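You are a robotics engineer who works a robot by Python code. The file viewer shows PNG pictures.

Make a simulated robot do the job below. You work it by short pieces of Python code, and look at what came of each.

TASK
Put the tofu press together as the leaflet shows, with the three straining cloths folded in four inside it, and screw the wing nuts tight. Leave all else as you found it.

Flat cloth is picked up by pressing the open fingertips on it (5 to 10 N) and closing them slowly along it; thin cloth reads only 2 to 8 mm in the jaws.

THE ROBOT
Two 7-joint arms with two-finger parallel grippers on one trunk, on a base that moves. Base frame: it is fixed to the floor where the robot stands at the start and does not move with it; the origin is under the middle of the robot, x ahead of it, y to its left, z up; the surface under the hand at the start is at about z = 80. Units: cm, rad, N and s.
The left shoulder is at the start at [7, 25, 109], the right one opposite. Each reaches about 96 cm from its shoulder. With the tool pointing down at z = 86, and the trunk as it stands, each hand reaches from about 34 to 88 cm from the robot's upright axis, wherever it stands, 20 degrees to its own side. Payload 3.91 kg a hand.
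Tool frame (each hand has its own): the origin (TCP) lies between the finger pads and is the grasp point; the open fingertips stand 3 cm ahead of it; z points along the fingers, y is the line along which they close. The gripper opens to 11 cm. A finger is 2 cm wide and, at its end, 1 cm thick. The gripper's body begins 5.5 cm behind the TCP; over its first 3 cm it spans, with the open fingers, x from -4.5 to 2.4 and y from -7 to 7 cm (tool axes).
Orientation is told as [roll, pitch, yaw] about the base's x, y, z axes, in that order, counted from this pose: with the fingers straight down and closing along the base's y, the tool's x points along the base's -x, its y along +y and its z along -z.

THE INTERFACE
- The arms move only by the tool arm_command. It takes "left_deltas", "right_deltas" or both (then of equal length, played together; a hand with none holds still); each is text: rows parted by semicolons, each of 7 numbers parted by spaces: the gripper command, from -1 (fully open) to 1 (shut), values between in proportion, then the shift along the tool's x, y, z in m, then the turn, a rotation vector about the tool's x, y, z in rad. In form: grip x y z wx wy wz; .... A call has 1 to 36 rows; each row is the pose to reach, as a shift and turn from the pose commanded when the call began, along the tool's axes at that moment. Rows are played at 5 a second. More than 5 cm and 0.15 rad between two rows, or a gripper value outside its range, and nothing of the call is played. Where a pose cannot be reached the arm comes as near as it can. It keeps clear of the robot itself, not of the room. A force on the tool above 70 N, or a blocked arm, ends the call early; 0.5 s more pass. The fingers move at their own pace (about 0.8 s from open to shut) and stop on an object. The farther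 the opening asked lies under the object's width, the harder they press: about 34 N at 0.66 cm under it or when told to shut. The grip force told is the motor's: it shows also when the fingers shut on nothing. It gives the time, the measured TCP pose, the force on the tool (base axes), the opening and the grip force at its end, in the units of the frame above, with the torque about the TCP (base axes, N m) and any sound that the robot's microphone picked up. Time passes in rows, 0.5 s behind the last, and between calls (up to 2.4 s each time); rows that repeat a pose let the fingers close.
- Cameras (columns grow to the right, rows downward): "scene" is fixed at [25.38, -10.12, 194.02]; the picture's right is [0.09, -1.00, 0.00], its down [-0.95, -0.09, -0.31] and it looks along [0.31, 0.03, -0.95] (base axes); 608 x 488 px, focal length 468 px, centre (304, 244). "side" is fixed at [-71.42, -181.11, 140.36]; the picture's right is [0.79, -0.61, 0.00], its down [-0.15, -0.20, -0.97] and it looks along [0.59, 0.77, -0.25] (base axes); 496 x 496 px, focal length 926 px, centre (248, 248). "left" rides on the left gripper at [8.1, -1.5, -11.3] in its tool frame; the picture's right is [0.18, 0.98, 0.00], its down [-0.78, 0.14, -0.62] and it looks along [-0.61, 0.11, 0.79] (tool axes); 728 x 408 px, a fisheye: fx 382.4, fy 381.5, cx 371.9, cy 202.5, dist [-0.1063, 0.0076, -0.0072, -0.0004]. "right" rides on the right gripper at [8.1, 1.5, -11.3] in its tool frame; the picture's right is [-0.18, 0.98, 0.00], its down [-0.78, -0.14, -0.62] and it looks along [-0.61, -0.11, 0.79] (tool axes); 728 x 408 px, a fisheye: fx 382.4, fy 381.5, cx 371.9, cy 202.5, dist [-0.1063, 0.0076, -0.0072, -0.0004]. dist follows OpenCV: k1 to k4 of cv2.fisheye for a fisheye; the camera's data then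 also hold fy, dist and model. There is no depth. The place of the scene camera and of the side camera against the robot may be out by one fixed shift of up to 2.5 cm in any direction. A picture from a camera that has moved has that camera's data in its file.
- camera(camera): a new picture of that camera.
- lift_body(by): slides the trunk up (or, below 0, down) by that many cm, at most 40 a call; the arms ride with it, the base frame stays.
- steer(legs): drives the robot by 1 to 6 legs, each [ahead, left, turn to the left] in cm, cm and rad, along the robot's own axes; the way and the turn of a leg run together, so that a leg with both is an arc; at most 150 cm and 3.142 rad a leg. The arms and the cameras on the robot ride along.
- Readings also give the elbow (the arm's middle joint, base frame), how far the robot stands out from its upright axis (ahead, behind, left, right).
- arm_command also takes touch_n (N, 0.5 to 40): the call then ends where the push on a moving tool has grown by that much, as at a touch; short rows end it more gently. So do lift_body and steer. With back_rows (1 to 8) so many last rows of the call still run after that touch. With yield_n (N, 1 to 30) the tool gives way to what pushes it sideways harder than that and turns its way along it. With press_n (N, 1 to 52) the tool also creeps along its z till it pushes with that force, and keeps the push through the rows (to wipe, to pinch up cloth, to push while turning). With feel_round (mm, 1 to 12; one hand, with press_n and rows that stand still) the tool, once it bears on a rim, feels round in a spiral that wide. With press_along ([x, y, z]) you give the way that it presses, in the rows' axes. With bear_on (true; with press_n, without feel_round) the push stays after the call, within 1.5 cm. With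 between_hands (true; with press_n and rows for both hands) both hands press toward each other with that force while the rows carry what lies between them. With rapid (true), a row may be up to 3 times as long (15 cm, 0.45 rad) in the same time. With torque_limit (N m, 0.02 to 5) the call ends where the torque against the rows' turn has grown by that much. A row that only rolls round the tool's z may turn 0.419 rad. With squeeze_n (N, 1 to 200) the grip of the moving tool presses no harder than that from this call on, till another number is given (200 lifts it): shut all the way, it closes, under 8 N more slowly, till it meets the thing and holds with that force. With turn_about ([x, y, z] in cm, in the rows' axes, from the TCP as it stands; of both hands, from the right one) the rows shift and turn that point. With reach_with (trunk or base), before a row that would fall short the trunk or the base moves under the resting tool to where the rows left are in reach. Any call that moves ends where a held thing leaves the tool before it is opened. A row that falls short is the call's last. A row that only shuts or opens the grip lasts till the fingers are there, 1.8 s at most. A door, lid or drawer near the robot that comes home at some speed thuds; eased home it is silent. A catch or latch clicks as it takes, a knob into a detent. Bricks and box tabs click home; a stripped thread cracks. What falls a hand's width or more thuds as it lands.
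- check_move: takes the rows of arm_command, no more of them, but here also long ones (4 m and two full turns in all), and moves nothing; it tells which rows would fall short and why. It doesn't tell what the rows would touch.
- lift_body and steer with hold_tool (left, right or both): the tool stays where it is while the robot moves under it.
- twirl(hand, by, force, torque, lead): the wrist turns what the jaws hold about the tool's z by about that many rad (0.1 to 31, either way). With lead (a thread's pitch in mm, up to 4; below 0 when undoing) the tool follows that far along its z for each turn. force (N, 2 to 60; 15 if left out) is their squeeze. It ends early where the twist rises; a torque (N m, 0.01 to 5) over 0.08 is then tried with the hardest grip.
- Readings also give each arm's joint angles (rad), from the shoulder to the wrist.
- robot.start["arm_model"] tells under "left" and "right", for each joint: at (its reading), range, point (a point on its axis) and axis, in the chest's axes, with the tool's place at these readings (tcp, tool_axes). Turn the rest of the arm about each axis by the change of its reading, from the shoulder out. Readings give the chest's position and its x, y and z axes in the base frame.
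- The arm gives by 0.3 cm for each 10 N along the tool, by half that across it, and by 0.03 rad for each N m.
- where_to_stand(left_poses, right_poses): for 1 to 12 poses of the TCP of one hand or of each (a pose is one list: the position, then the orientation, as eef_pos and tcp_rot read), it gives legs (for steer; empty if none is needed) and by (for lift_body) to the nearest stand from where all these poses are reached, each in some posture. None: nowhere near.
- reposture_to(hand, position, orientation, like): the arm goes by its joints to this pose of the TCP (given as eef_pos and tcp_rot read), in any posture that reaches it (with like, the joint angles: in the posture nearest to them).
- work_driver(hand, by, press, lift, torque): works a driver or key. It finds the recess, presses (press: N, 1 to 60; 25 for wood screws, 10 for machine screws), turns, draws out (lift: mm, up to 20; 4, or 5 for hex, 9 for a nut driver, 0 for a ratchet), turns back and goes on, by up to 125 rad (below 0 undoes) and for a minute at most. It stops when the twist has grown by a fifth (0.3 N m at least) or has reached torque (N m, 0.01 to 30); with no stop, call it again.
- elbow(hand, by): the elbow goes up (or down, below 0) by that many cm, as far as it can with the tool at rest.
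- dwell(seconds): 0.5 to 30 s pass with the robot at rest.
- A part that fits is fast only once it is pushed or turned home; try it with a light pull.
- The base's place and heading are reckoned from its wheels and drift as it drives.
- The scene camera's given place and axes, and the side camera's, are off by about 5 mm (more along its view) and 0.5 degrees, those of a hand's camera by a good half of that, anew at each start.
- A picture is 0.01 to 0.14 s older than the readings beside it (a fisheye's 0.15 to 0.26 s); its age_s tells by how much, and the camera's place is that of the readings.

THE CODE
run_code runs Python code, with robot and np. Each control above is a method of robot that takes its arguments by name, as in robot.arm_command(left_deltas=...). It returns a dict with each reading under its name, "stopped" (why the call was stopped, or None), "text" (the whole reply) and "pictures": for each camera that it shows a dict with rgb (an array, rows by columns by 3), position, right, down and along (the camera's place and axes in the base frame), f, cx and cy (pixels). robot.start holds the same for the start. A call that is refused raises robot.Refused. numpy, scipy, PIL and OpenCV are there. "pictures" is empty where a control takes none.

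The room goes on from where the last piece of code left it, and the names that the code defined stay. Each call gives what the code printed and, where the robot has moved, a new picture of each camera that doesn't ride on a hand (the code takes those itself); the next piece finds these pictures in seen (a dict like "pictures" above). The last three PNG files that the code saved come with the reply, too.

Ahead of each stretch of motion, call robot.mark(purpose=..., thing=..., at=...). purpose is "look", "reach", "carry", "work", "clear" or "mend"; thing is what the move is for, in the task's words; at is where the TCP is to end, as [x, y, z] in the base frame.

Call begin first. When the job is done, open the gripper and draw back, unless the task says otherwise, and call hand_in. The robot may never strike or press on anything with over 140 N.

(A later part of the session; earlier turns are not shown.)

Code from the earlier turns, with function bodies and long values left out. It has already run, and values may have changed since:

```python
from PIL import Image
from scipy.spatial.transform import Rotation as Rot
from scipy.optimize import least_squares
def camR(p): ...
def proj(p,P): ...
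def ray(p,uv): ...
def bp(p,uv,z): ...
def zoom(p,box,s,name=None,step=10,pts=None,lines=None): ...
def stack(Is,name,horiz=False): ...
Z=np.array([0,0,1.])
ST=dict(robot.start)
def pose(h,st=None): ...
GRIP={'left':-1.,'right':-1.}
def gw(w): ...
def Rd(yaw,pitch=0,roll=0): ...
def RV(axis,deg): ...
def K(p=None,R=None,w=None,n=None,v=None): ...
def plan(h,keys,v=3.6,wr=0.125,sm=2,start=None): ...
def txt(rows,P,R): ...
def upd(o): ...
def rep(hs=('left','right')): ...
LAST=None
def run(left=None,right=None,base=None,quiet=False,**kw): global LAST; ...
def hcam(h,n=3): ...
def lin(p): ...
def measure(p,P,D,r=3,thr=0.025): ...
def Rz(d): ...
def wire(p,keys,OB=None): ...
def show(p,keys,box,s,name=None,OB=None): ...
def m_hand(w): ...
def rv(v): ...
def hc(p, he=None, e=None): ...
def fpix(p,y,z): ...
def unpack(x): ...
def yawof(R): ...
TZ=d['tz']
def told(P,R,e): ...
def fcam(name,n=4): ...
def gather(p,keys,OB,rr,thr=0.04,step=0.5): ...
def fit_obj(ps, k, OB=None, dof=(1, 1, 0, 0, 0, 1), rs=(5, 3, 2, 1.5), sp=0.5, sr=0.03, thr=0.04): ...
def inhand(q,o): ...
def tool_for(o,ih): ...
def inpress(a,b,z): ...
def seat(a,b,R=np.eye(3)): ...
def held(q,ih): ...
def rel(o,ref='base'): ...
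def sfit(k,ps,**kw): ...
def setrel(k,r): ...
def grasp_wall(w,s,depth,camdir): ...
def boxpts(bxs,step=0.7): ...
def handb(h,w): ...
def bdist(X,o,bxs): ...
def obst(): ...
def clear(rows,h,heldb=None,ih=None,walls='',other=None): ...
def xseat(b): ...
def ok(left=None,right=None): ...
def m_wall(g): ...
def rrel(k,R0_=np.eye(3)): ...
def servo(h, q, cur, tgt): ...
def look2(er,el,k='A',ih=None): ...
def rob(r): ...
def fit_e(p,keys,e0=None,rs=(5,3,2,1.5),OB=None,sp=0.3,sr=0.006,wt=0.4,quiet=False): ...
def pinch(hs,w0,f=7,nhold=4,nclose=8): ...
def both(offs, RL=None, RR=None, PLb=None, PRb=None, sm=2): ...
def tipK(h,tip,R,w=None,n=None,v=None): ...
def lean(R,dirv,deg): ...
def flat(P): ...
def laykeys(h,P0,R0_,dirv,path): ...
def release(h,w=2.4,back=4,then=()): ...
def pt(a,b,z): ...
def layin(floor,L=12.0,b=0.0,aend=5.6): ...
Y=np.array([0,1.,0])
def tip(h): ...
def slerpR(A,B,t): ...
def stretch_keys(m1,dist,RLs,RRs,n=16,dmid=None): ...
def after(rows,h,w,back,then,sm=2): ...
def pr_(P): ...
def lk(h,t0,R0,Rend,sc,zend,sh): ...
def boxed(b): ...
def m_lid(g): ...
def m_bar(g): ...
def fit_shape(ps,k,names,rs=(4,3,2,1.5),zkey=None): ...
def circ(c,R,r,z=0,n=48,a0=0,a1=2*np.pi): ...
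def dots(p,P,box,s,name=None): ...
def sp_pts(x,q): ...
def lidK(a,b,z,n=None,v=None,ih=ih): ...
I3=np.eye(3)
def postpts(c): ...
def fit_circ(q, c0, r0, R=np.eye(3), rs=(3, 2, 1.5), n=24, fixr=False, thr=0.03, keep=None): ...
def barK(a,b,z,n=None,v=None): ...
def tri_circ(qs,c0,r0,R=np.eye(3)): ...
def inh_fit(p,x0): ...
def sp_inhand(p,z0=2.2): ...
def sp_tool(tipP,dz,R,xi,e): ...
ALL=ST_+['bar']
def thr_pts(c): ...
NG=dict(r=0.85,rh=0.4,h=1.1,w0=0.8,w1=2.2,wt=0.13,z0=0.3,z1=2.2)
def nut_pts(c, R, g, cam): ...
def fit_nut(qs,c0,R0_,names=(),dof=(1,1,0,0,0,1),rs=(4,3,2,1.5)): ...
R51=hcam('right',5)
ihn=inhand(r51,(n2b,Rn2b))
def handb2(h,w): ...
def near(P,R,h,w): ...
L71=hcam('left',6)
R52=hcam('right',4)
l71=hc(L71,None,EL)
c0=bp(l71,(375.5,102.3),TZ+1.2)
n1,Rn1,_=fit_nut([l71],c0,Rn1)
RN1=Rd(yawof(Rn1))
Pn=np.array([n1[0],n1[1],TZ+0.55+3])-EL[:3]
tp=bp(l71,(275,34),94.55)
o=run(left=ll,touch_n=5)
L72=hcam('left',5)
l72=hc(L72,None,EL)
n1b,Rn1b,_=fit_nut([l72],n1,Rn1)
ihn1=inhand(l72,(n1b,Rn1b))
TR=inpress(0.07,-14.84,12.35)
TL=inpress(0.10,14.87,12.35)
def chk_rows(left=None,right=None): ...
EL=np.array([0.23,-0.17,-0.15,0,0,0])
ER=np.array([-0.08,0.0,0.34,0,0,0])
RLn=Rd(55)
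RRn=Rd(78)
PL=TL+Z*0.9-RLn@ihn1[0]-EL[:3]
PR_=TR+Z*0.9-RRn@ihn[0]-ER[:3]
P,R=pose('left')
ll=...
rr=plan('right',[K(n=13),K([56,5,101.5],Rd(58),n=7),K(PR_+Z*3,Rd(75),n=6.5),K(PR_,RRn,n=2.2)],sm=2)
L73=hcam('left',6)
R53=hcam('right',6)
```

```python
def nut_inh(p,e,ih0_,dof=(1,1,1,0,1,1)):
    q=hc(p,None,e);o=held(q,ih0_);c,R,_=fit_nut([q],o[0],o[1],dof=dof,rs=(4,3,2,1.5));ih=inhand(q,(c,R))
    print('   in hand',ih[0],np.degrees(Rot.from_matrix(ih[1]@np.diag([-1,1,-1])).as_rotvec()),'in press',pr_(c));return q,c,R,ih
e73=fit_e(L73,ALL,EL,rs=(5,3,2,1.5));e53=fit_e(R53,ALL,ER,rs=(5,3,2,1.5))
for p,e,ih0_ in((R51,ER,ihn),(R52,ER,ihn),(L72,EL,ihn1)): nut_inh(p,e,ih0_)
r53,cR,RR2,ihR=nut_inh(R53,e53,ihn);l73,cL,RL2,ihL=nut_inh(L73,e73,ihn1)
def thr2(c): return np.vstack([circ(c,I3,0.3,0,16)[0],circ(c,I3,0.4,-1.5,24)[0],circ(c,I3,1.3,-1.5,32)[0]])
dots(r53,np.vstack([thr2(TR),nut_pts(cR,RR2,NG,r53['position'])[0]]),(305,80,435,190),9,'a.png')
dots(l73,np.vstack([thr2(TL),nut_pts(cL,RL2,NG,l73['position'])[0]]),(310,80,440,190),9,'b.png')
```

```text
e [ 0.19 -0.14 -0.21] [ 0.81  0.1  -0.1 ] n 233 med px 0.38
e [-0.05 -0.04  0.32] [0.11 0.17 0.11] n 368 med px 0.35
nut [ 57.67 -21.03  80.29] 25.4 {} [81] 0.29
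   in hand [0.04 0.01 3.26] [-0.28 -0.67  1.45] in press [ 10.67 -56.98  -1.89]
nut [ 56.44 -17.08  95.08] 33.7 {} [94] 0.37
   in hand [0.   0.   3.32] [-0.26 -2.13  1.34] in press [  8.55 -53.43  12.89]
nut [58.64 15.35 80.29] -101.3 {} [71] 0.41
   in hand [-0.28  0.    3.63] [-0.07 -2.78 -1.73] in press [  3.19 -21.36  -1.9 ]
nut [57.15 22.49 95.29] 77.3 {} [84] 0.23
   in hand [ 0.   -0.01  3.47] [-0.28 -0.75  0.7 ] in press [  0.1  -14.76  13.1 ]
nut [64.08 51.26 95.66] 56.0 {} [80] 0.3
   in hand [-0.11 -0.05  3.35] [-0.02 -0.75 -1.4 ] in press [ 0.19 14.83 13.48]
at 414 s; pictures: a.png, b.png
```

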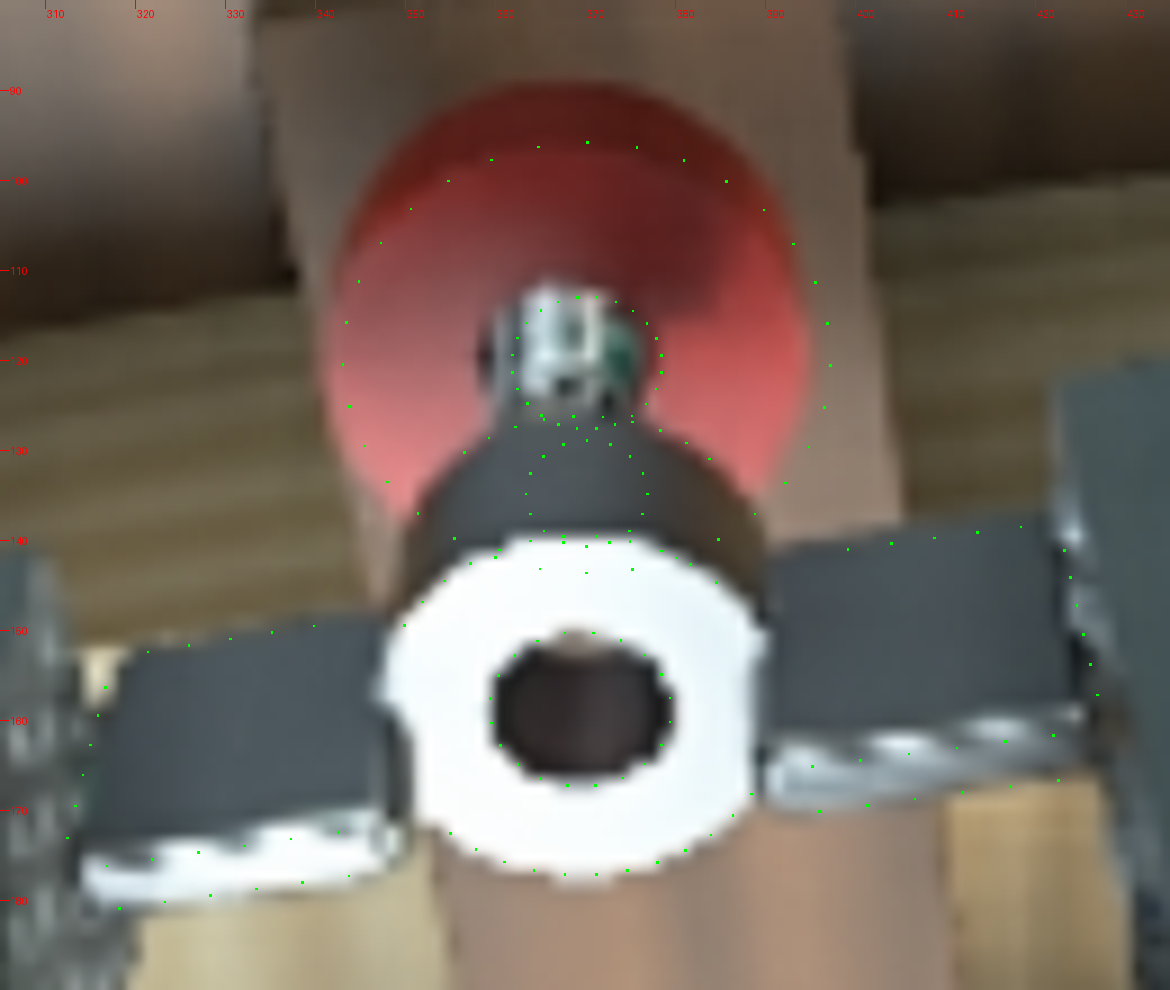

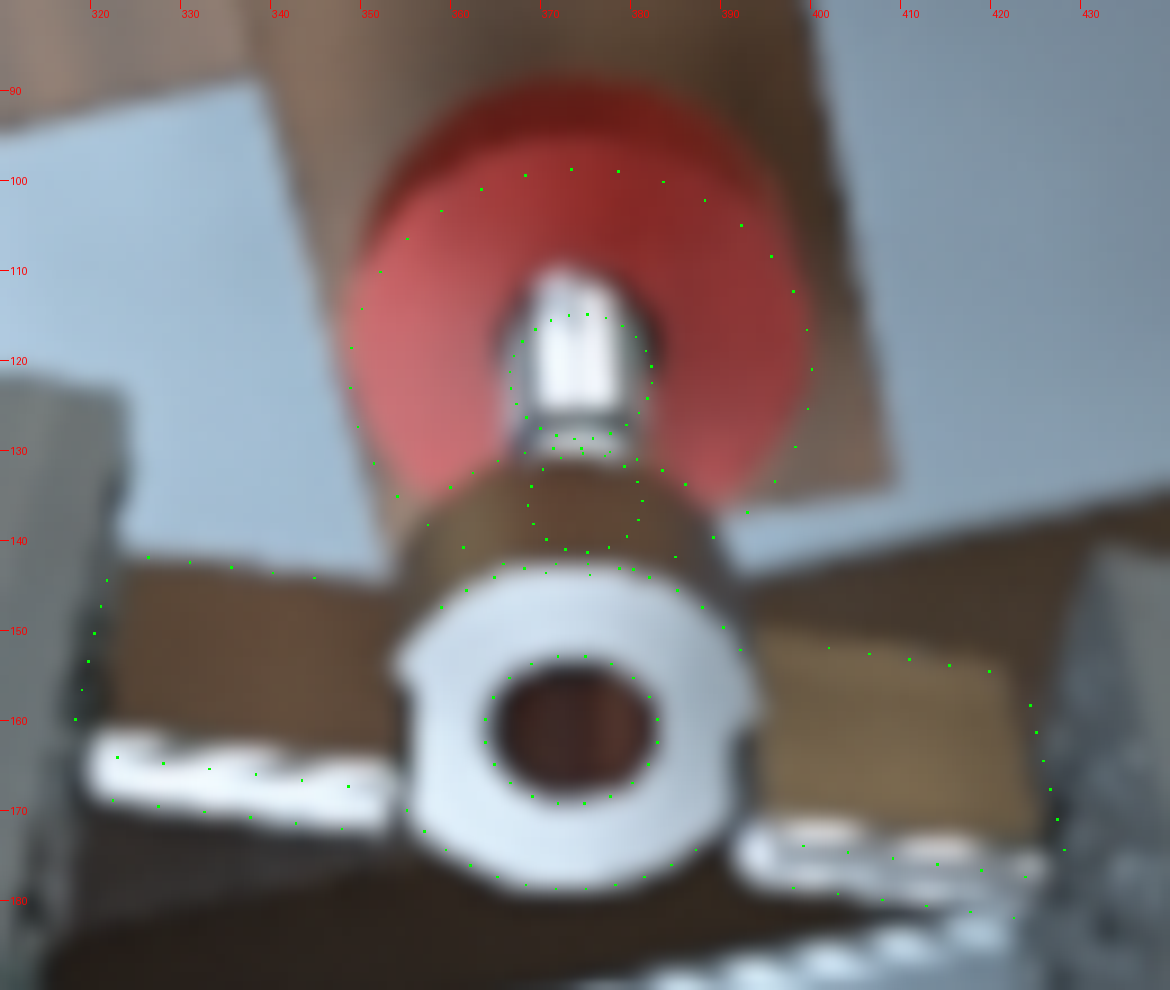

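```python
def tool_pt(p,uv,zt):
    q=hc(p,None,None);P,R=q['tcp'];d=R.T@ray(q,uv);o=R.T@(np.asarray(q['position'])-P);return o+d*(zt-o[2])/d[2]
def tool_circ(p,uv,zt,r,keep=None):
    q=hc(p,None,None);P,R=q['tcp'];c0=P+R@tool_pt(p,uv,zt)
    c,rr,n,m=fit_circ(q,c0,r,R,n=40,keep=(lambda A:keep((A-c0)@R)) if keep else None);return R.T@(c-P),round(rr,2),n,m
zl=pose('left')[0][2]-0.15-TL[2];zr=pose('right')[0][2]+0.33-TR[2];print(zl,zr)
print('L spacer top',tool_circ(L73,(374,118),zl+1.5,1.3,lambda A:A[:,0]>-0.7))
print('L thread base',tool_pt(L73,(374,110.5),zl+1.5)-[0.4,0,0],'tip',tool_pt(L73,(374.3,127.6),zl)-[0.3,0,0])
for z in (3.45,3.6): print('L nut',z,tool_circ(L73,(373.3,161),z-1.2,0.4)[0])
print('R spacer top',tool_circ(R53,(368,119),zr+1.5,1.3,lambda A:A[:,0]>-0.7))
print('R thread base',tool_pt(R53,(368,111.3),zr+1.5)-[0.4,0,0])
for z in (3.3,3.47): print('R nut',z,tool_circ(R53,(369.7,158.5),z-1.2,0.4)[0])
```

```text
4.533549220602723 4.2235492206027345
L spacer top (array([ 0.03, -0.01,  6.03]), np.float64(1.35), 16, 0.27)
L thread base [ 0.13 -0.11  6.03] tip [ 0.01 -0.07  4.53]
L nut 3.45 [-0.15 -0.03  2.25]
L nut 3.6 [-0.24 -0.01  2.4 ]
R spacer top (array([ 0.22, -0.09,  5.72]), np.float64(1.33), 16, 0.44)
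R thread base [0.18 0.   5.72]
R nut 3.3 [0.12 0.02 2.1 ]
R nut 3.47 [ 0.01 -0.    2.27]
at 414 s; pictures: none, as the robot has not moved
```

```python
P,R=pose('left');Pl=P+R@np.array([0.25,-0.03,0.72]);Rl=Rd(54.7)
P2,R2=pose('right');Pr=P2+R2@np.array([0.16,-0.03,0.55]);Rr=Rd(77.9)
run(left=[((P+Pl)/2,Rl,1.0),(Pl,Rl,1.0)],right=[((P2+Pr)/2,Rr,1.0),(Pr,Rr,1.0)])
L74=hcam('left',6);R54=hcam('right',6)
zl=pose('left')[0][2]-0.15-TL[2];zr=pose('right')[0][2]+0.33-TR[2];print(zl,zr)
stack([zoom(L74,(335,85,415,185),8,None,10),zoom(R54,(330,85,410,185),8,None,10)],'a.png',True)
print('L spacer top',tool_circ(L74,(374,124),zl+1.5,1.3,lambda A:A[:,0]>-0.5))
for z in (3.45,3.6): print('L nut',z,tool_circ(L74,(373.3,161),z-1.2,0.4)[0])
print('R spacer top',tool_circ(R54,(369,126),zr+1.5,1.3,lambda A:A[:,0]>-0.5))
for z in (3.3,3.47): print('R nut',z,tool_circ(R54,(369.7,158.5),z-1.2,0.4)[0])
```

```text
["left joints allow a turn about the tool's z of: [4.363, -1.571]", "right joints allow a turn about the tool's z of: [3.491, -0.175]"]
t 414.4 rows 2
left p [63.68 51.04 98.51] rpy [ 0.3  0.3 55.2] F [0.3, 0.3, -0.3] T [-0.02, 0.07, 0.01] w 4.48 gf 34.1 q [ 2.23  1.48 -2.03  1.93  1.7  -1.75  1.41]
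right p [57.1  22.38 97.83] rpy [ 0.   0.1 77.9] F [0.9, -0.3, 0.2] T [0.05, 0.13, 0.0] w 4.48 gf 33.5 q [ 1.85 -0.22 -1.59  1.56 -1.3   1.49 -2.74]
3.823549220602729 3.623549220602726
L spacer top (array([-0.12, -0.03,  5.32]), np.float64(1.37), 10, 0.49)
L nut 3.45 [-0.12 -0.    2.25]
L nut 3.6 [-0.22  0.01  2.4 ]
R spacer top (array([ 0.04, -0.14,  5.12]), np.float64(1.29), 11, 0.34)
R nut 3.3 [ 0.08 -0.    2.1 ]
R nut 3.47 [-0.02 -0.02  2.27]
at 414 s; pictures: scene, side, a.png
```

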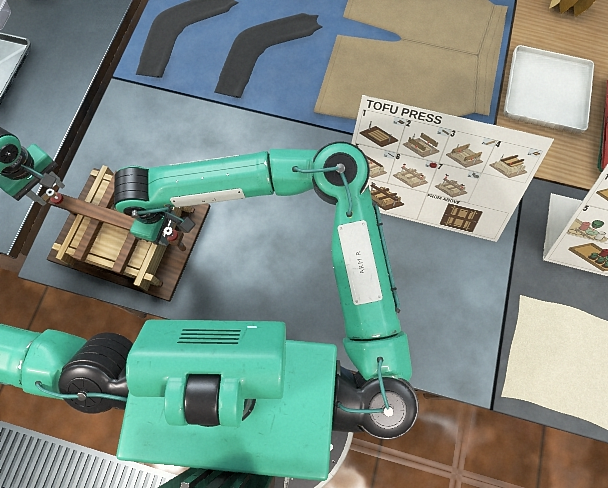

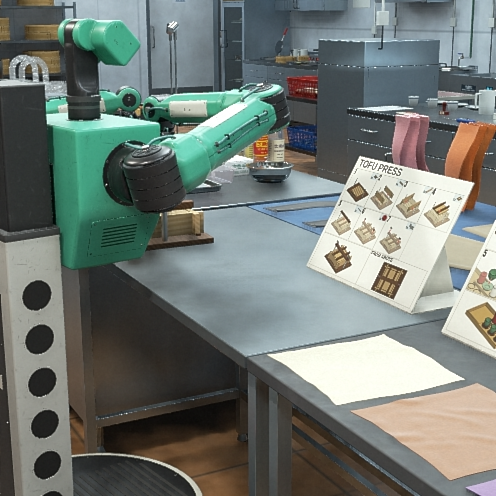

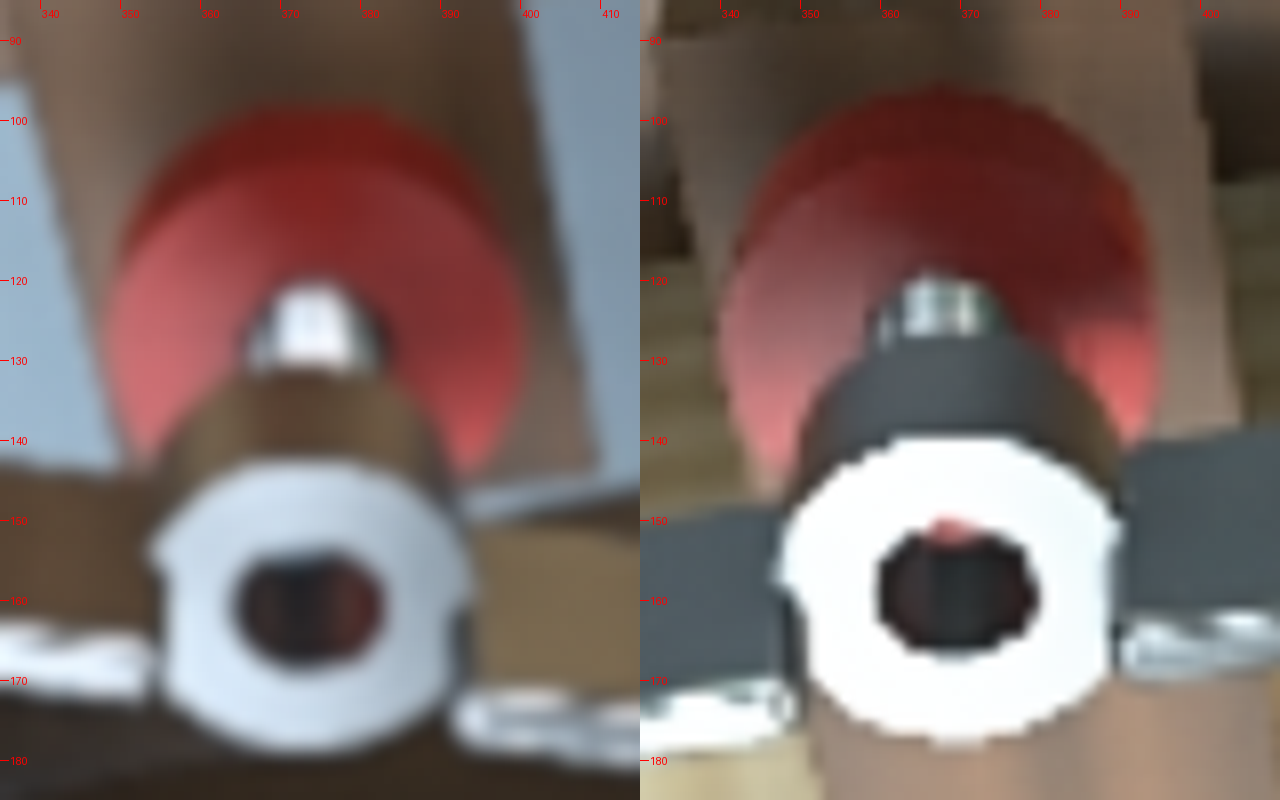

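```python
P,R=pose('left');Pl=P+R@np.array([0.05,-0.02,0]);P2,R2=pose('right');Pr=P2+R2@np.array([0.03,-0.05,0])
robot.mark(purpose='work',thing='wing nuts',at=[float(v) for v in Pl-Z*1.7])
o=run(left=[(Pl,Rd(55),1.0)]*4,right=[(Pr,Rd(77.9),1.0)]*4,press_n=4)
print(o['text'])
L75=hcam('left',5);R55=hcam('right',5)
stack([zoom(L75,(335,85,415,185),8,None,10),zoom(R55,(330,85,410,185),8,None,10)],'a.png',True)
```

```text
["left joints allow a turn about the tool's z of: [4.363, -1.571]", "right joints allow a turn about the tool's z of: [3.665, -0.175]"]
t 415.6 rows 4
left p [63.66 50.99 98.28] rpy [ 0.3 -0.5 54.7] F [0.1, 0.5, 5.5] T [0.06, 0.13, 0.03] w 4.48 gf 34.2 q [ 2.23  1.48 -2.03  1.94  1.68 -1.74  1.41]
right p [57.21 22.33 97.34] rpy [ 0.   0.  77.9] F [0.6, 0.0, 0.1] T [0.04, 0.07, 0.0] w 4.48 gf 33.3 q [ 1.85 -0.22 -1.6   1.56 -1.3   1.48 -2.74]
time: 415.6
left_eef_pos: [63.66, 50.99, 98.28]
left_tcp_rot: [0.005, -0.009, 0.955]
left_force: [0.1, 0.5, 5.5]
left_mean force: [0.28, 0.42, 2.91]
left_torque: [0.06, 0.13, 0.03]
left_width: 4.48
left_grip_force: 34.2
left_joint angles: [2.227, 1.484, -2.028, 1.937, 1.679, -1.737, 1.405]
left_elbow: [29.71, 64.7, 111.29]
right_eef_pos: [57.21, 22.33, 97.34]
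right_tcp_rot: [0.0, 0.0, 1.36]
right_force: [0.6, 0.0, 0.1]
right_mean force: [0.76, -0.05, -0.06]
right_torque: [0.04, 0.07, 0.0]
right_width: 4.48
right_grip_force: 33.3
right_joint angles: [1.847, -0.216, -1.602, 1.564, -1.304, 1.482, -2.74]
right_elbow: [61.99, -14.5, 119.19]
left joints allow a turn about the tool's z of: [4.363, -1.571]
right joints allow a turn about the tool's z of: [3.665, -0.175]
trunk travel left (down, up): [-52.3, 41.7]
robot x, y, heading: [17.89, 0.04, 0.0]
stands out: [52.0, 29.0, 72.0, 32.0]
chest position: [18.16, 0.31, 108.72]
chest axes: [[1.0, -0.0021, -0.0027], [0.0021, 1.0, -0.0023], [0.0027, 0.0023, 1.0]]
at 416 s; pictures: scene, side, a.png
```

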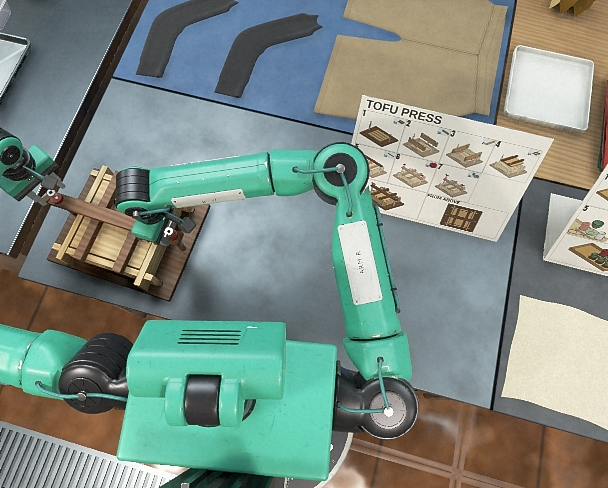

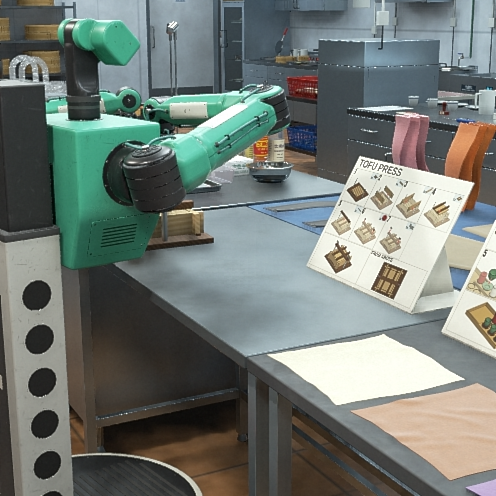

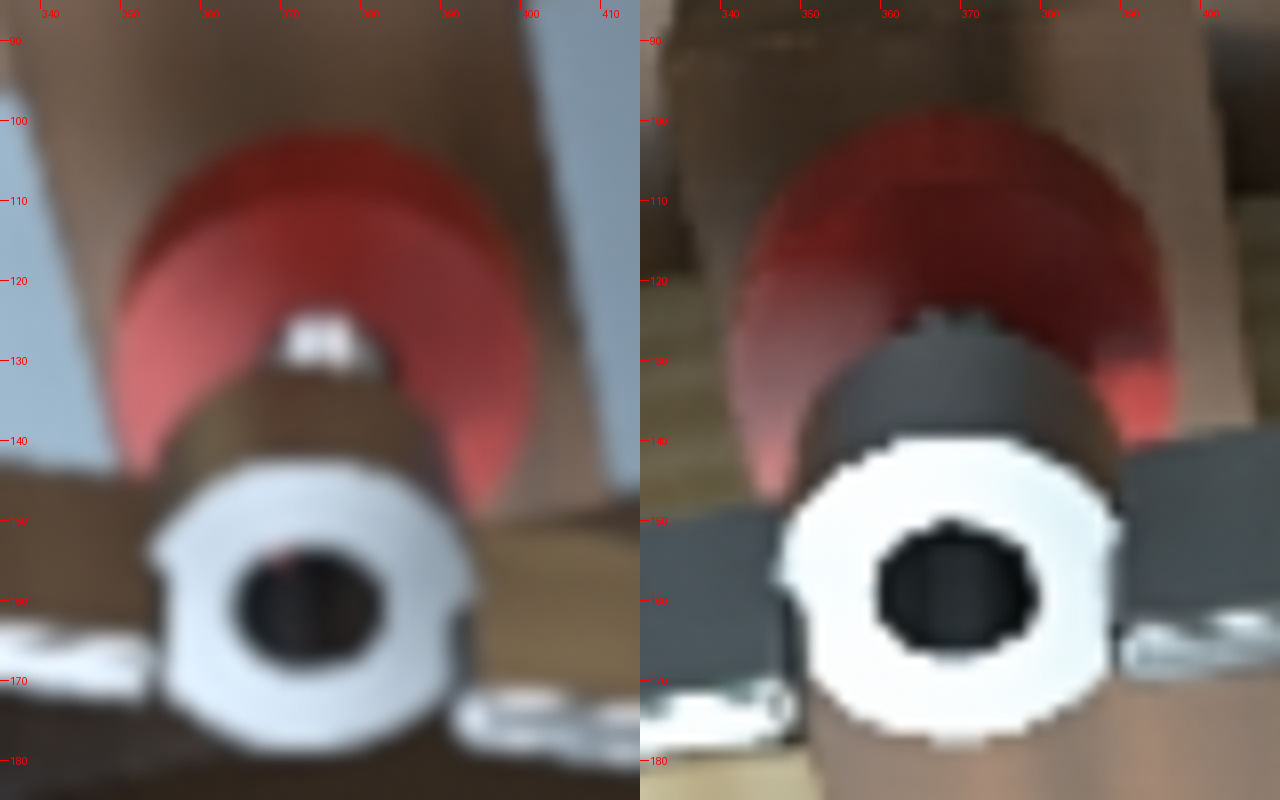

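```python
zl=pose('left')[0][2]-0.15-TL[2];zr=pose('right')[0][2]+0.33-TR[2];print(zl,zr)
def ring_fit(p,zt,uv):
    # the spacer's top and bottom rims on the camera's side, radius fixed
    q=hc(p,None,None);lin(q);P,R=q['tcp'];x=tool_pt(p,uv,zt)[:2]
    def pts(x):
        c=P+R@np.array([x[0],x[1],zt]);L=[circ(c,R,1.3,0,40,-1.9,1.95),circ(c,R,1.3,1.0,14,-0.8,0.9)]
        return np.vstack([l[0] for l in L]),np.vstack([l[1] for l in L])
    for rr in(4,3,2,1.5):
        A,D=pts(x);m,n,k=measure(q,A,D,rr,0.015)
        s=least_squares(lambda x:((proj(q,pts(x)[0][k])-m[k])*n[k]).sum(1)/0.4,x,loss='soft_l1');x=s.x
    return np.round(x,3),int(k.sum()),round(float(np.median(abs(s.fun))*.4),2)
print('L',ring_fit(L75,zl+1.5,(375,132)),tool_pt(L75,(375.3,123.7),zl+1.5)-[0.4,0,0],tool_circ(L75,(373.3,161),zl-1.2,0.4)[0],tool_circ(L75,(373.3,161),zl-1.2,0.89,lambda A:abs(A[:,0])>0.4))
print('R',ring_fit(R55,zr+1.5,(369,131)),tool_pt(R55,(369,123.3),zr+1.5)-[0.4,0,0],tool_circ(R55,(369.7,158.5),3.42-1.2,0.4)[0])
```

```text
3.593549220602725 3.133549220602731
L (array([-0.25,  0.11]), 52, 0.13) [-0.12 -0.    5.09] [-0.21 -0.01  2.39] (array([-0.21, -0.02,  2.39]), np.float64(0.91), 27, 0.11)
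R (array([-0.05, -0.04]), 37, 0.22) [0.05 0.04 4.63] [0.04 0.01 2.22]
at 416 s; pictures: none, as the robot has not moved
```

```python
P,R=pose('left');P2,R2=pose('right')
ll=[(P+R@np.array([0.08*t,0.11*t,0]),Rd(55),1.0) for t in (0.5,1,1,1,1)]
o=run(left=ll,right=[(P2,Rd(77.9),1.0)]*5,press_n=4)
L76=hcam('left',5);R56=hcam('right',5)
zl=pose('left')[0][2]-0.15-TL[2];zr=pose('right')[0][2]+0.33-TR[2];print(zl,zr)
stack([zoom(L76,(335,85,415,185),8,None,10),zoom(R56,(330,85,410,185),8,None,10)],'a.png',True)
```

```text
["left joints allow a turn about the tool's z of: [4.363, -1.571]", "right joints allow a turn about the tool's z of: [3.665, -0.175]"]
t 417.1 rows 5
left p [63.56 50.98 98.29] rpy [-0.3 -0.1 55.1] F [1.5, 0.4, 3.5] T [0.05, 0.01, 0.01] w 4.48 gf 34.5 q [ 2.23  1.49 -2.02  1.94  1.69 -1.74  1.41]
right p [57.24 22.37 96.67] rpy [-0.1  0.  77.9] F [0.1, 0.2, -0.5] T [0.02, 0.08, 0.0] w 4.48 gf 33.6 q [ 1.84 -0.22 -1.61  1.57 -1.31  1.48 -2.74]
3.60354922060273 2.4635492206027294
at 417 s; pictures: scene, side, a.png
```

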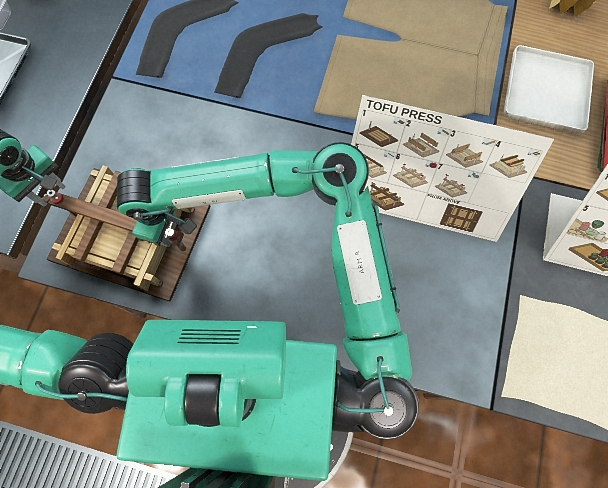

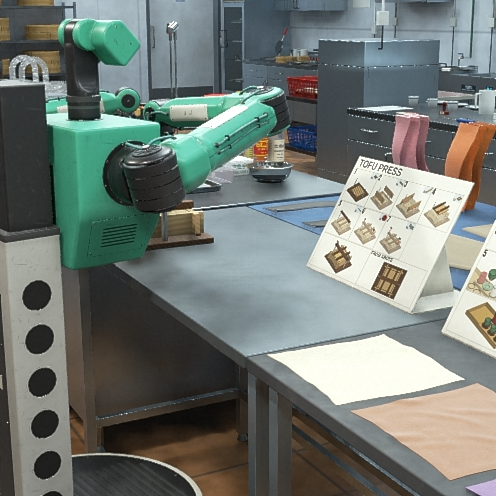

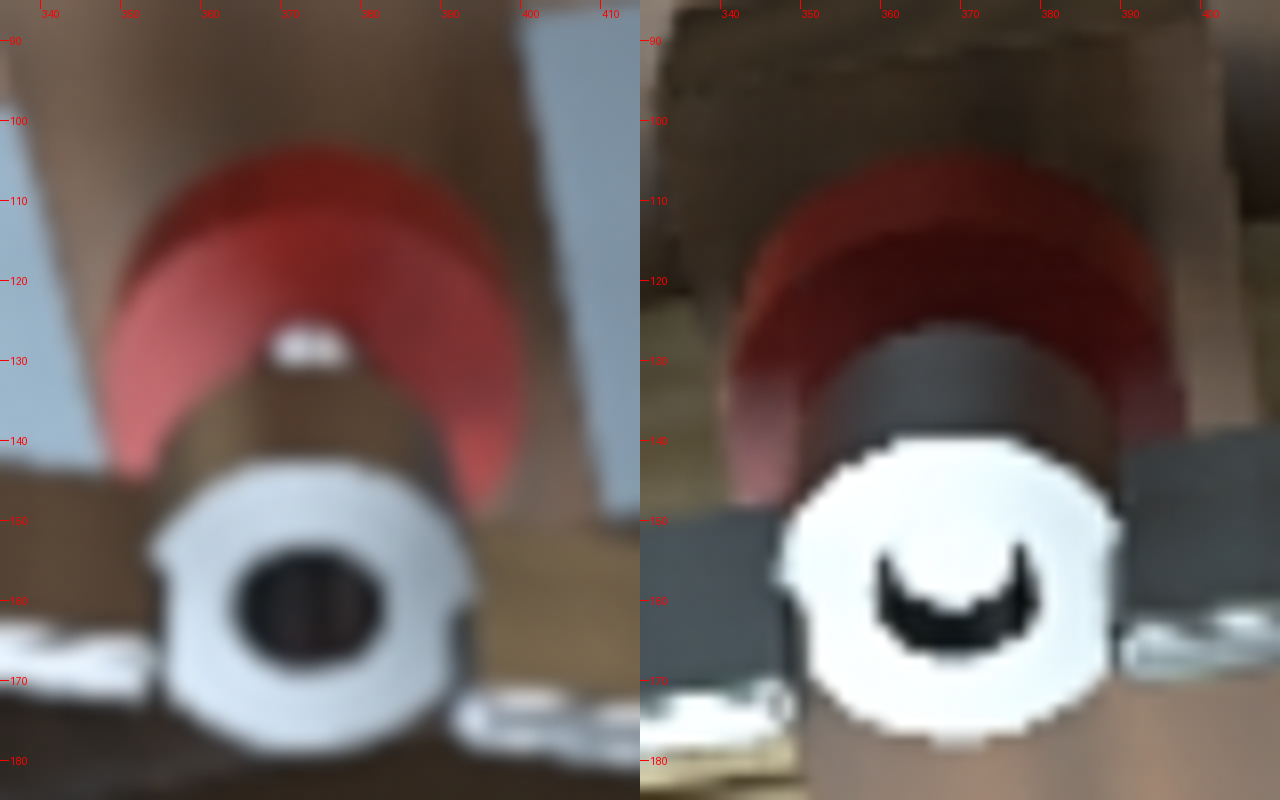

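```python
P,R=pose('left')
o=run(left=[(P,Rd(55),1.0)]*3,press_n=5,feel_round=2)
L77=hcam('left',5)
zl=pose('left')[0][2]-0.15-TL[2];print(zl,R.T@(pose('left')[0]-P))
zoom(L77,(310,85,440,195),8,'a.png',10)
```

```text
STOPPED: stopped in row 3 (left hand): it sank and bears again, or is held from two sides; the commanded pose is now the measured one
["left joints allow a turn about the tool's z of: [4.363, -1.571]", 'the left tool went since the first touch: [0.1, 0.22, -0.95]', 'stopped in row 3 (left hand): it sank and bears again, or is held from two sides; the commanded pose is now the measured one']
t 421.6 rows 3
left p [63.65 51.2  97.34] rpy [ 0.3  0.6 55.1] F [0.1, 0.1, 1.1] T [0.07, 0.05, 0.01] w 4.48 gf 34.1 q [ 2.2   1.49 -2.02  1.93  1.68 -1.72  1.4 ]
2.653549220602727 [-0.23  0.06  0.95]
at 422 s; pictures: scene, side, a.png
```

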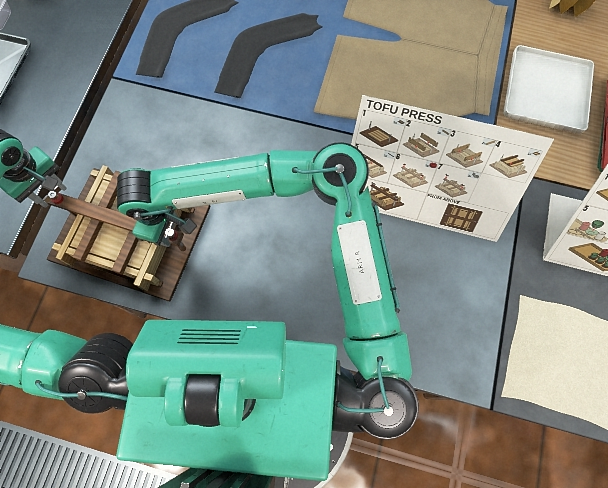

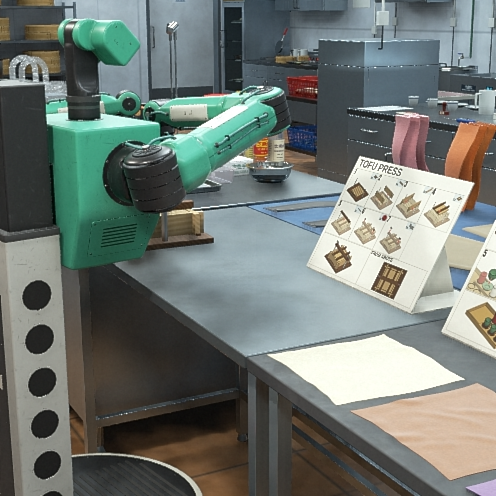

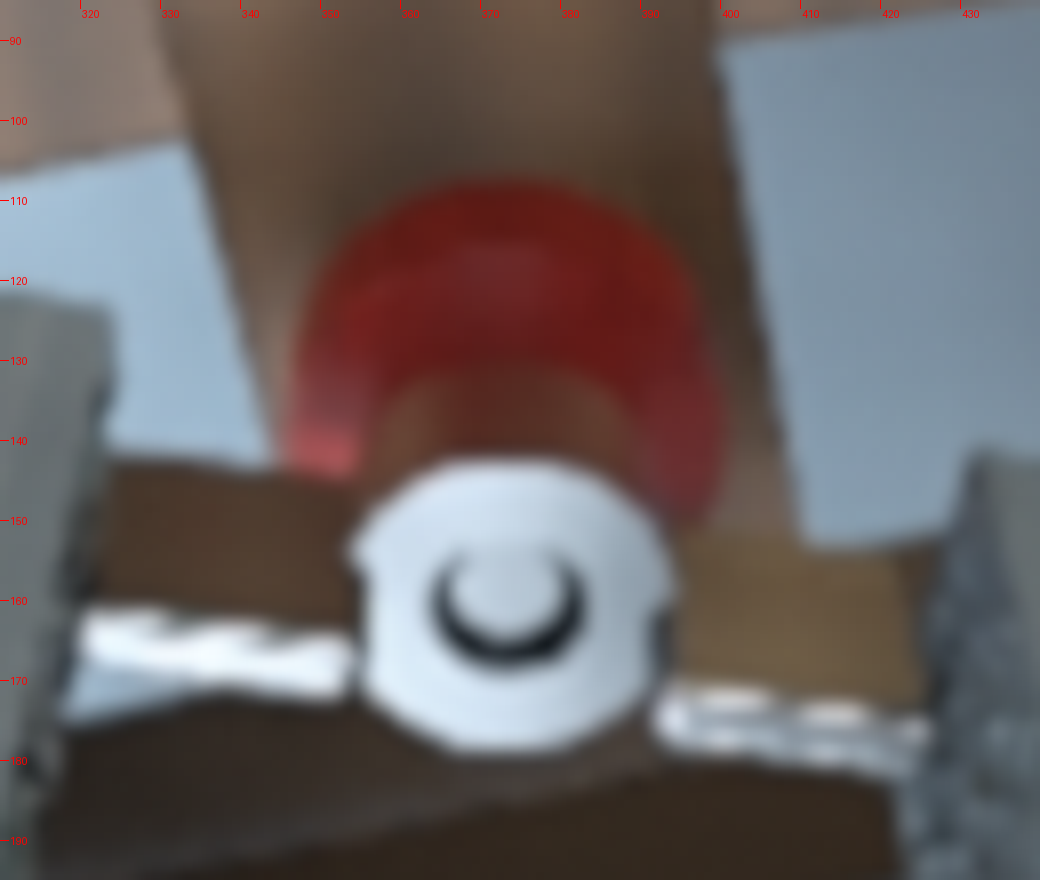

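```python
def rollrows(h,ang,step,off=(0,0),g=1.0,R0_=None,P0=None,dz=0):
    P,R=pose(h);R=R if R0_ is None else R0_;P=P if P0 is None else P0;c=P+R@np.array([off[0],off[1],0]);n=int(np.ceil(abs(ang)/step));out=[]
    for i in range(1,n+1):
        Q=RV(Z,-ang*i/n);out.append((c+Q@(P-c)-Z*dz*i/n,Q@R,g))
    return out
def lev(h): return Rd(np.degrees(ST[h+'_tcp_rot'][2]))
z0={h:pose(h)[0].copy() for h in('left','right')}
ll=rollrows('left',96,8.2,(-0.19,0),R0_=lev('left'));rr=rollrows('right',96,8.2,(0.02,0),R0_=lev('right'))
o=run(left=ll,right=rr,press_n=4,torque_limit=0.4)
print({h:pose(h)[0]-z0[h] for h in z0})
L78=hcam('left',5);R57=hcam('right',5)
stack([zoom(L78,(310,95,440,195),5,None,10),zoom(R57,(305,95,435,195),5,None,10)],'a.png',True)
```

```text
["left joints allow a turn about the tool's z of: [2.618, -3.142]", "right joints allow a turn about the tool's z of: [2.269, -1.92]"]
t 424.4 rows 12
left p [63.57 51.59 97.3 ] rpy [  0.3  -0.1 -40.7] F [-0.1, 2.8, 3.5] T [0.29, -0.02, 0.06] w 4.48 gf 33.7 q [ 2.08  1.5  -1.89  1.94  1.66 -1.73 -0.27]
right p [57.24 22.43 96.67] rpy [  0.1   0.1 -17.9] F [1.3, 3.9, 3.3] T [0.01, 0.09, 0.05] w 4.48 gf 33.5 q [ 1.96 -0.23 -1.71  1.57 -1.19  1.35 -1.1 ]
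{'left': array([-0.08,  0.39, -0.04]), 'right': array([0.  , 0.06, 0.  ])}
at 424 s; pictures: scene, side, a.png
```

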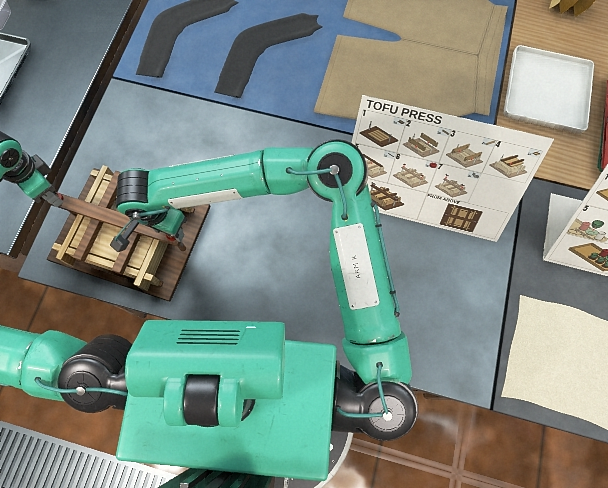

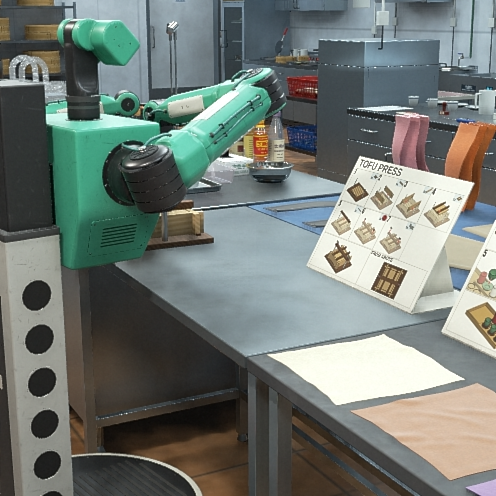

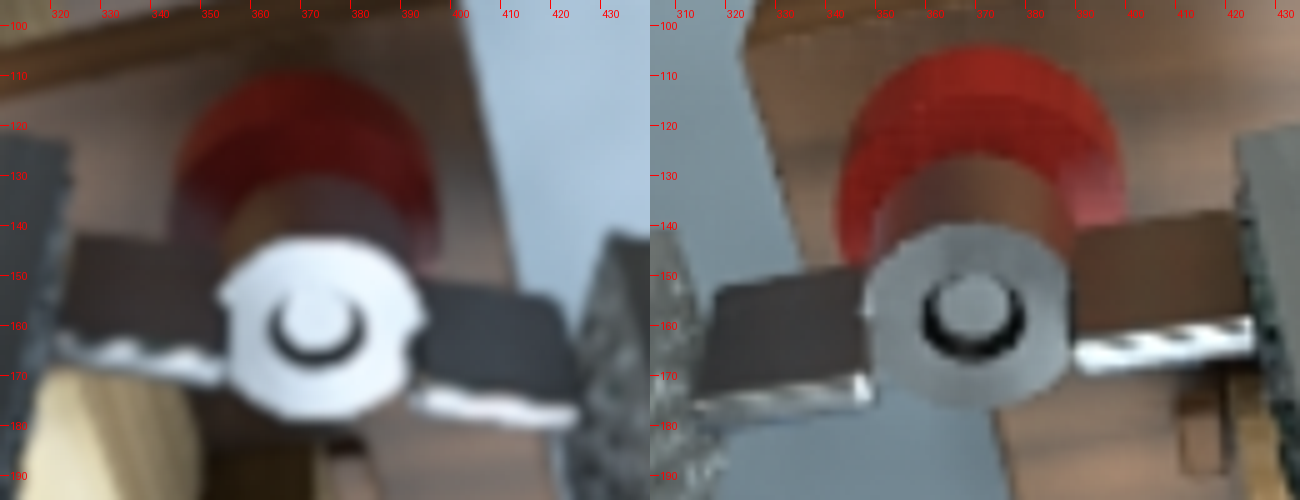

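```python
def relief(h,k=0.012):
    F=np.array(ST[h+'_force'])-np.array([0.5,0,0]);F[2]=0;return F*k
ll=rollrows('left',100,8.4,(-0.17,0),R0_=lev('left'),P0=pose('left')[0]+relief('left'));rr=rollrows('right',100,8.4,(0.02,0),R0_=lev('right'),P0=pose('right')[0]+relief('right'))
o=run(left=ll,right=rr,press_n=4,torque_limit=0.4)
print({h:pose(h)[0]-z0[h] for h in z0})
L79=hcam('left',5);R58=hcam('right',5);S=fcam('scene',5)
stack([zoom(L79,(310,95,440,195),5,None,10),zoom(R58,(305,95,435,195),5,None,10)],'a.png',True)
```

```text
["left joints allow a turn about the tool's z of: [0.873, -4.887]", "right joints allow a turn about the tool's z of: [0.698, -3.665]"]
t 427.2 rows 12
left p [63.97 51.59 97.23] rpy [   0.2    0.3 -140.7] F [5.3, 3.1, 3.4] T [0.04, -0.18, 0.05] w 4.48 gf 33.3 q [ 1.95  1.5  -1.76  1.93  1.66 -1.73 -2.02]
right p [57.38 22.49 96.71] rpy [   0.    -0.1 -118.3] F [1.8, 2.7, 3.5] T [0.17, 0.08, 0.03] w 4.48 gf 33.3 q [ 2.15 -0.27 -1.87  1.56 -0.96  1.18  0.54]
{'left': array([ 0.32,  0.39, -0.11]), 'right': array([0.14, 0.12, 0.04])}
at 427 s; pictures: scene, side, a.png
```

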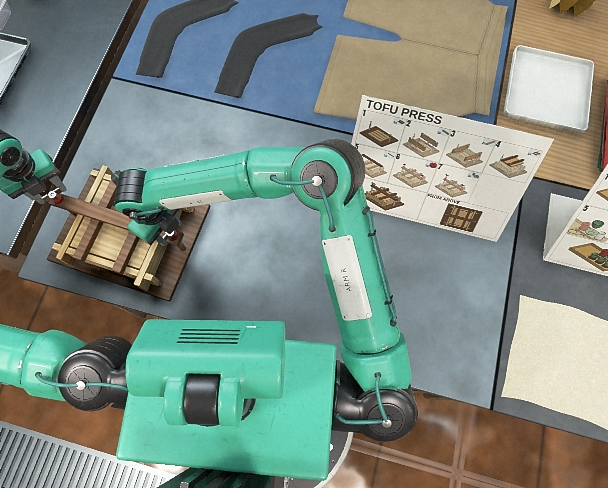

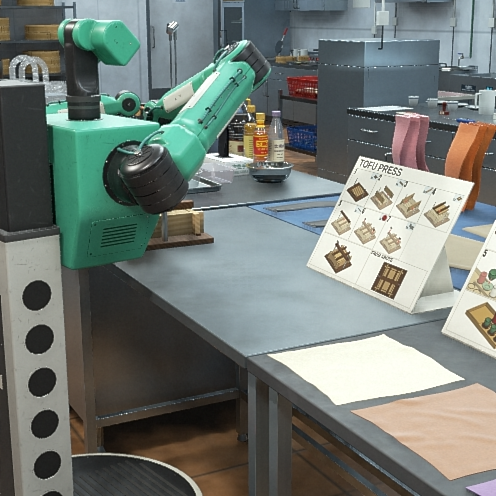

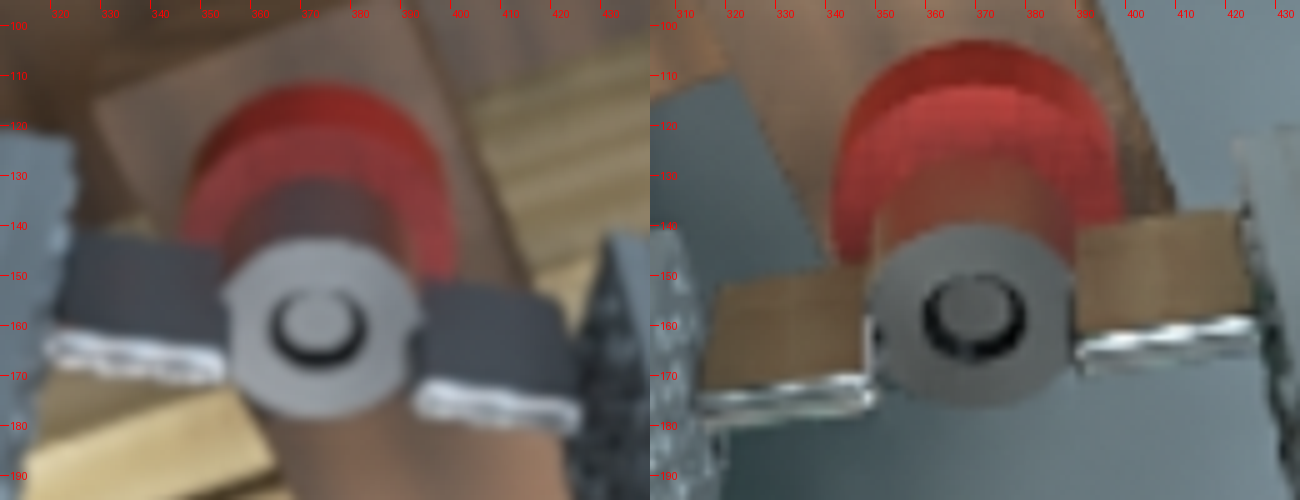

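```python
CEN={'left':np.array([63.78,51.42]),'right':np.array([57.3,22.43])}
def fmt(rows): return '; '.join(' '.join('%.5f'%v for v in r) for r in rows)
def call2(D,**kw):
    global LAST
    o=robot.arm_command(**{h+'_deltas':fmt(r) for h,r in D.items()},**kw);upd(o);LAST=o
    for h in D: GRIP[h]=D[h][-1][0]
    if o['stopped']: print('STOPPED',o['stopped'])
    ex=[l for l in o['text'].split('\n') if not l.startswith(('left_','right_','time','trunk travel','robot x','stands out','chest','at ','stopped','left joints','right joints'))]
    if ex: print(ex)
    print('t',ST['time']);rep(D);return o
D={}
for h in('left','right'):
    P,R=pose(h);F=np.array(ST[h+'_force'])-np.array([0.5,0,0]);Pc=P-np.array([F[0],F[1],0])*0.015
    d=R.T@np.array([*(CEN[h]-Pc[:2]),-0.1 if h=='left' else 0.0])/100;g=gw(6.0)
    rows=[[g,0,0,0,0,0,0],[g,*d,0,0,0]]+[[g,*d,0,0,-np.pi*t] for t in np.linspace(0,1,9)[1:]]+[[g,*d,0,0,-np.pi]]
    D[h]=rows
robot.mark(purpose='work',thing='wing nuts',at=[63.8,51.4,96.7])
o=call2(D)
L80=hcam('left',5);R59=hcam('right',5)
stack([zoom(L80,(290,95,460,195),4,None,10),zoom(R59,(285,95,455,195),4,None,10)],'a.png',True)
```

```text
t 430.6
left p [63.69 51.42 96.94] rpy [ 0.1  0.3 39.3] F [0.3, -0.2, 0.0] T [0.04, 0.06, 0.02] w 5.98 gf 0.1 q [ 1.89  1.5  -1.71  1.93  1.66 -1.74  1.12]
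right p [57.22 22.38 96.59] rpy [-0.1  0.1 62. ] F [0.8, -0.2, 0.4] T [0.03, 0.11, 0.01] w 5.98 gf 0.1 q [ 1.82 -0.22 -1.6   1.57 -1.33  1.49 -2.45]
at 431 s; pictures: scene, side, a.png
```

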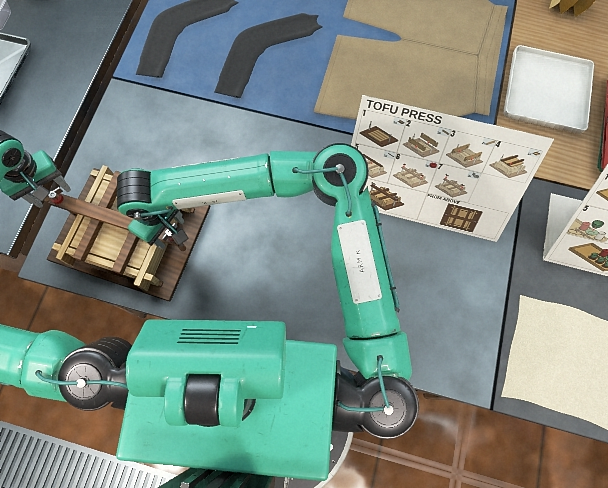

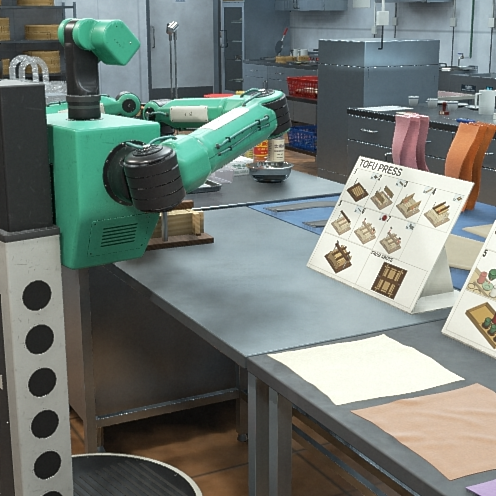

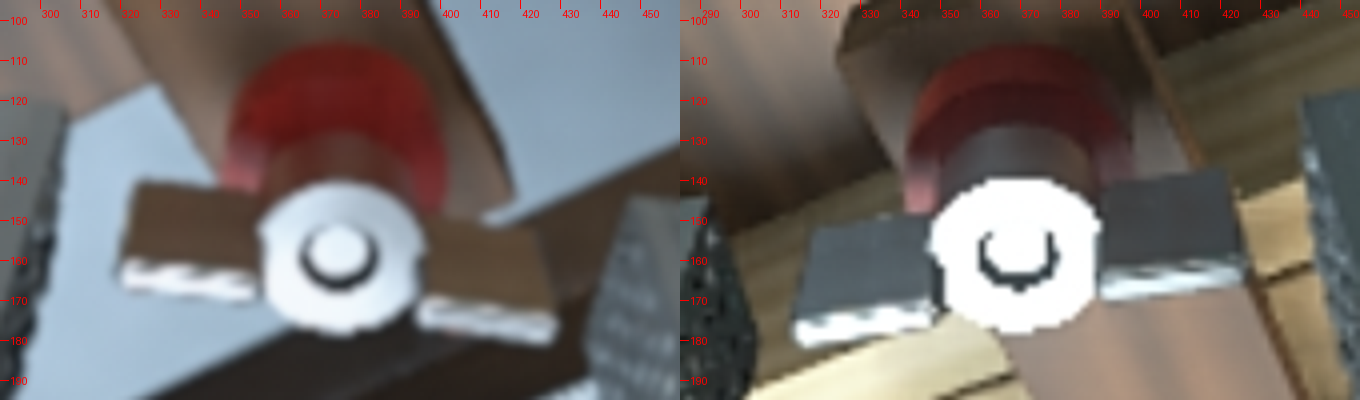

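```python
def cyc(h,dxy=(0,0),dz=0.07,back=True,nf=8):
    R=pose(h)[1];d=R.T@np.array([dxy[0],dxy[1],0])/100;g=gw(6.0)
    rows=[[1,*d,0,0,0]]
    rows+=[[1,d[0],d[1],dz*t/100,0,0,np.pi*t] for t in np.linspace(0,1,nf+1)[1:]]
    if back:
        rows+=[[g,d[0],d[1],dz/100,0,0,np.pi]]+[[g,d[0],d[1],dz/100,0,0,np.pi*t] for t in np.linspace(1,0,9)[1:]]
    return rows
def look2(name='a.png'):
    l=hcam('left',5);r=hcam('right',5)
    stack([zoom(l,(305,95,445,195),5,None,10),zoom(r,(300,95,440,195),5,None,10)],name,True);return l,r
o=call2({'left':cyc('left',(0.07,0)),'right':cyc('right',(0.05,0.03))},torque_limit=0.45)
L81,R60=look2()
```

```text
t 435.2
left p [63.83 51.49 96.87] rpy [ 0.   0.3 39.2] F [0.3, -0.2, 0.4] T [0.05, 0.06, 0.01] w 5.98 gf 0.0 q [ 1.93  1.5  -1.75  1.93  1.66 -1.73  1.12]
right p [57.24 22.38 96.48] rpy [ 0.  -0.1 62.1] F [0.8, 0.2, 0.1] T [-0.03, 0.11, 0.01] w 5.98 gf 0.1 q [ 1.82 -0.22 -1.6   1.57 -1.33  1.49 -2.45]
at 435 s; pictures: scene, side, a.png
```

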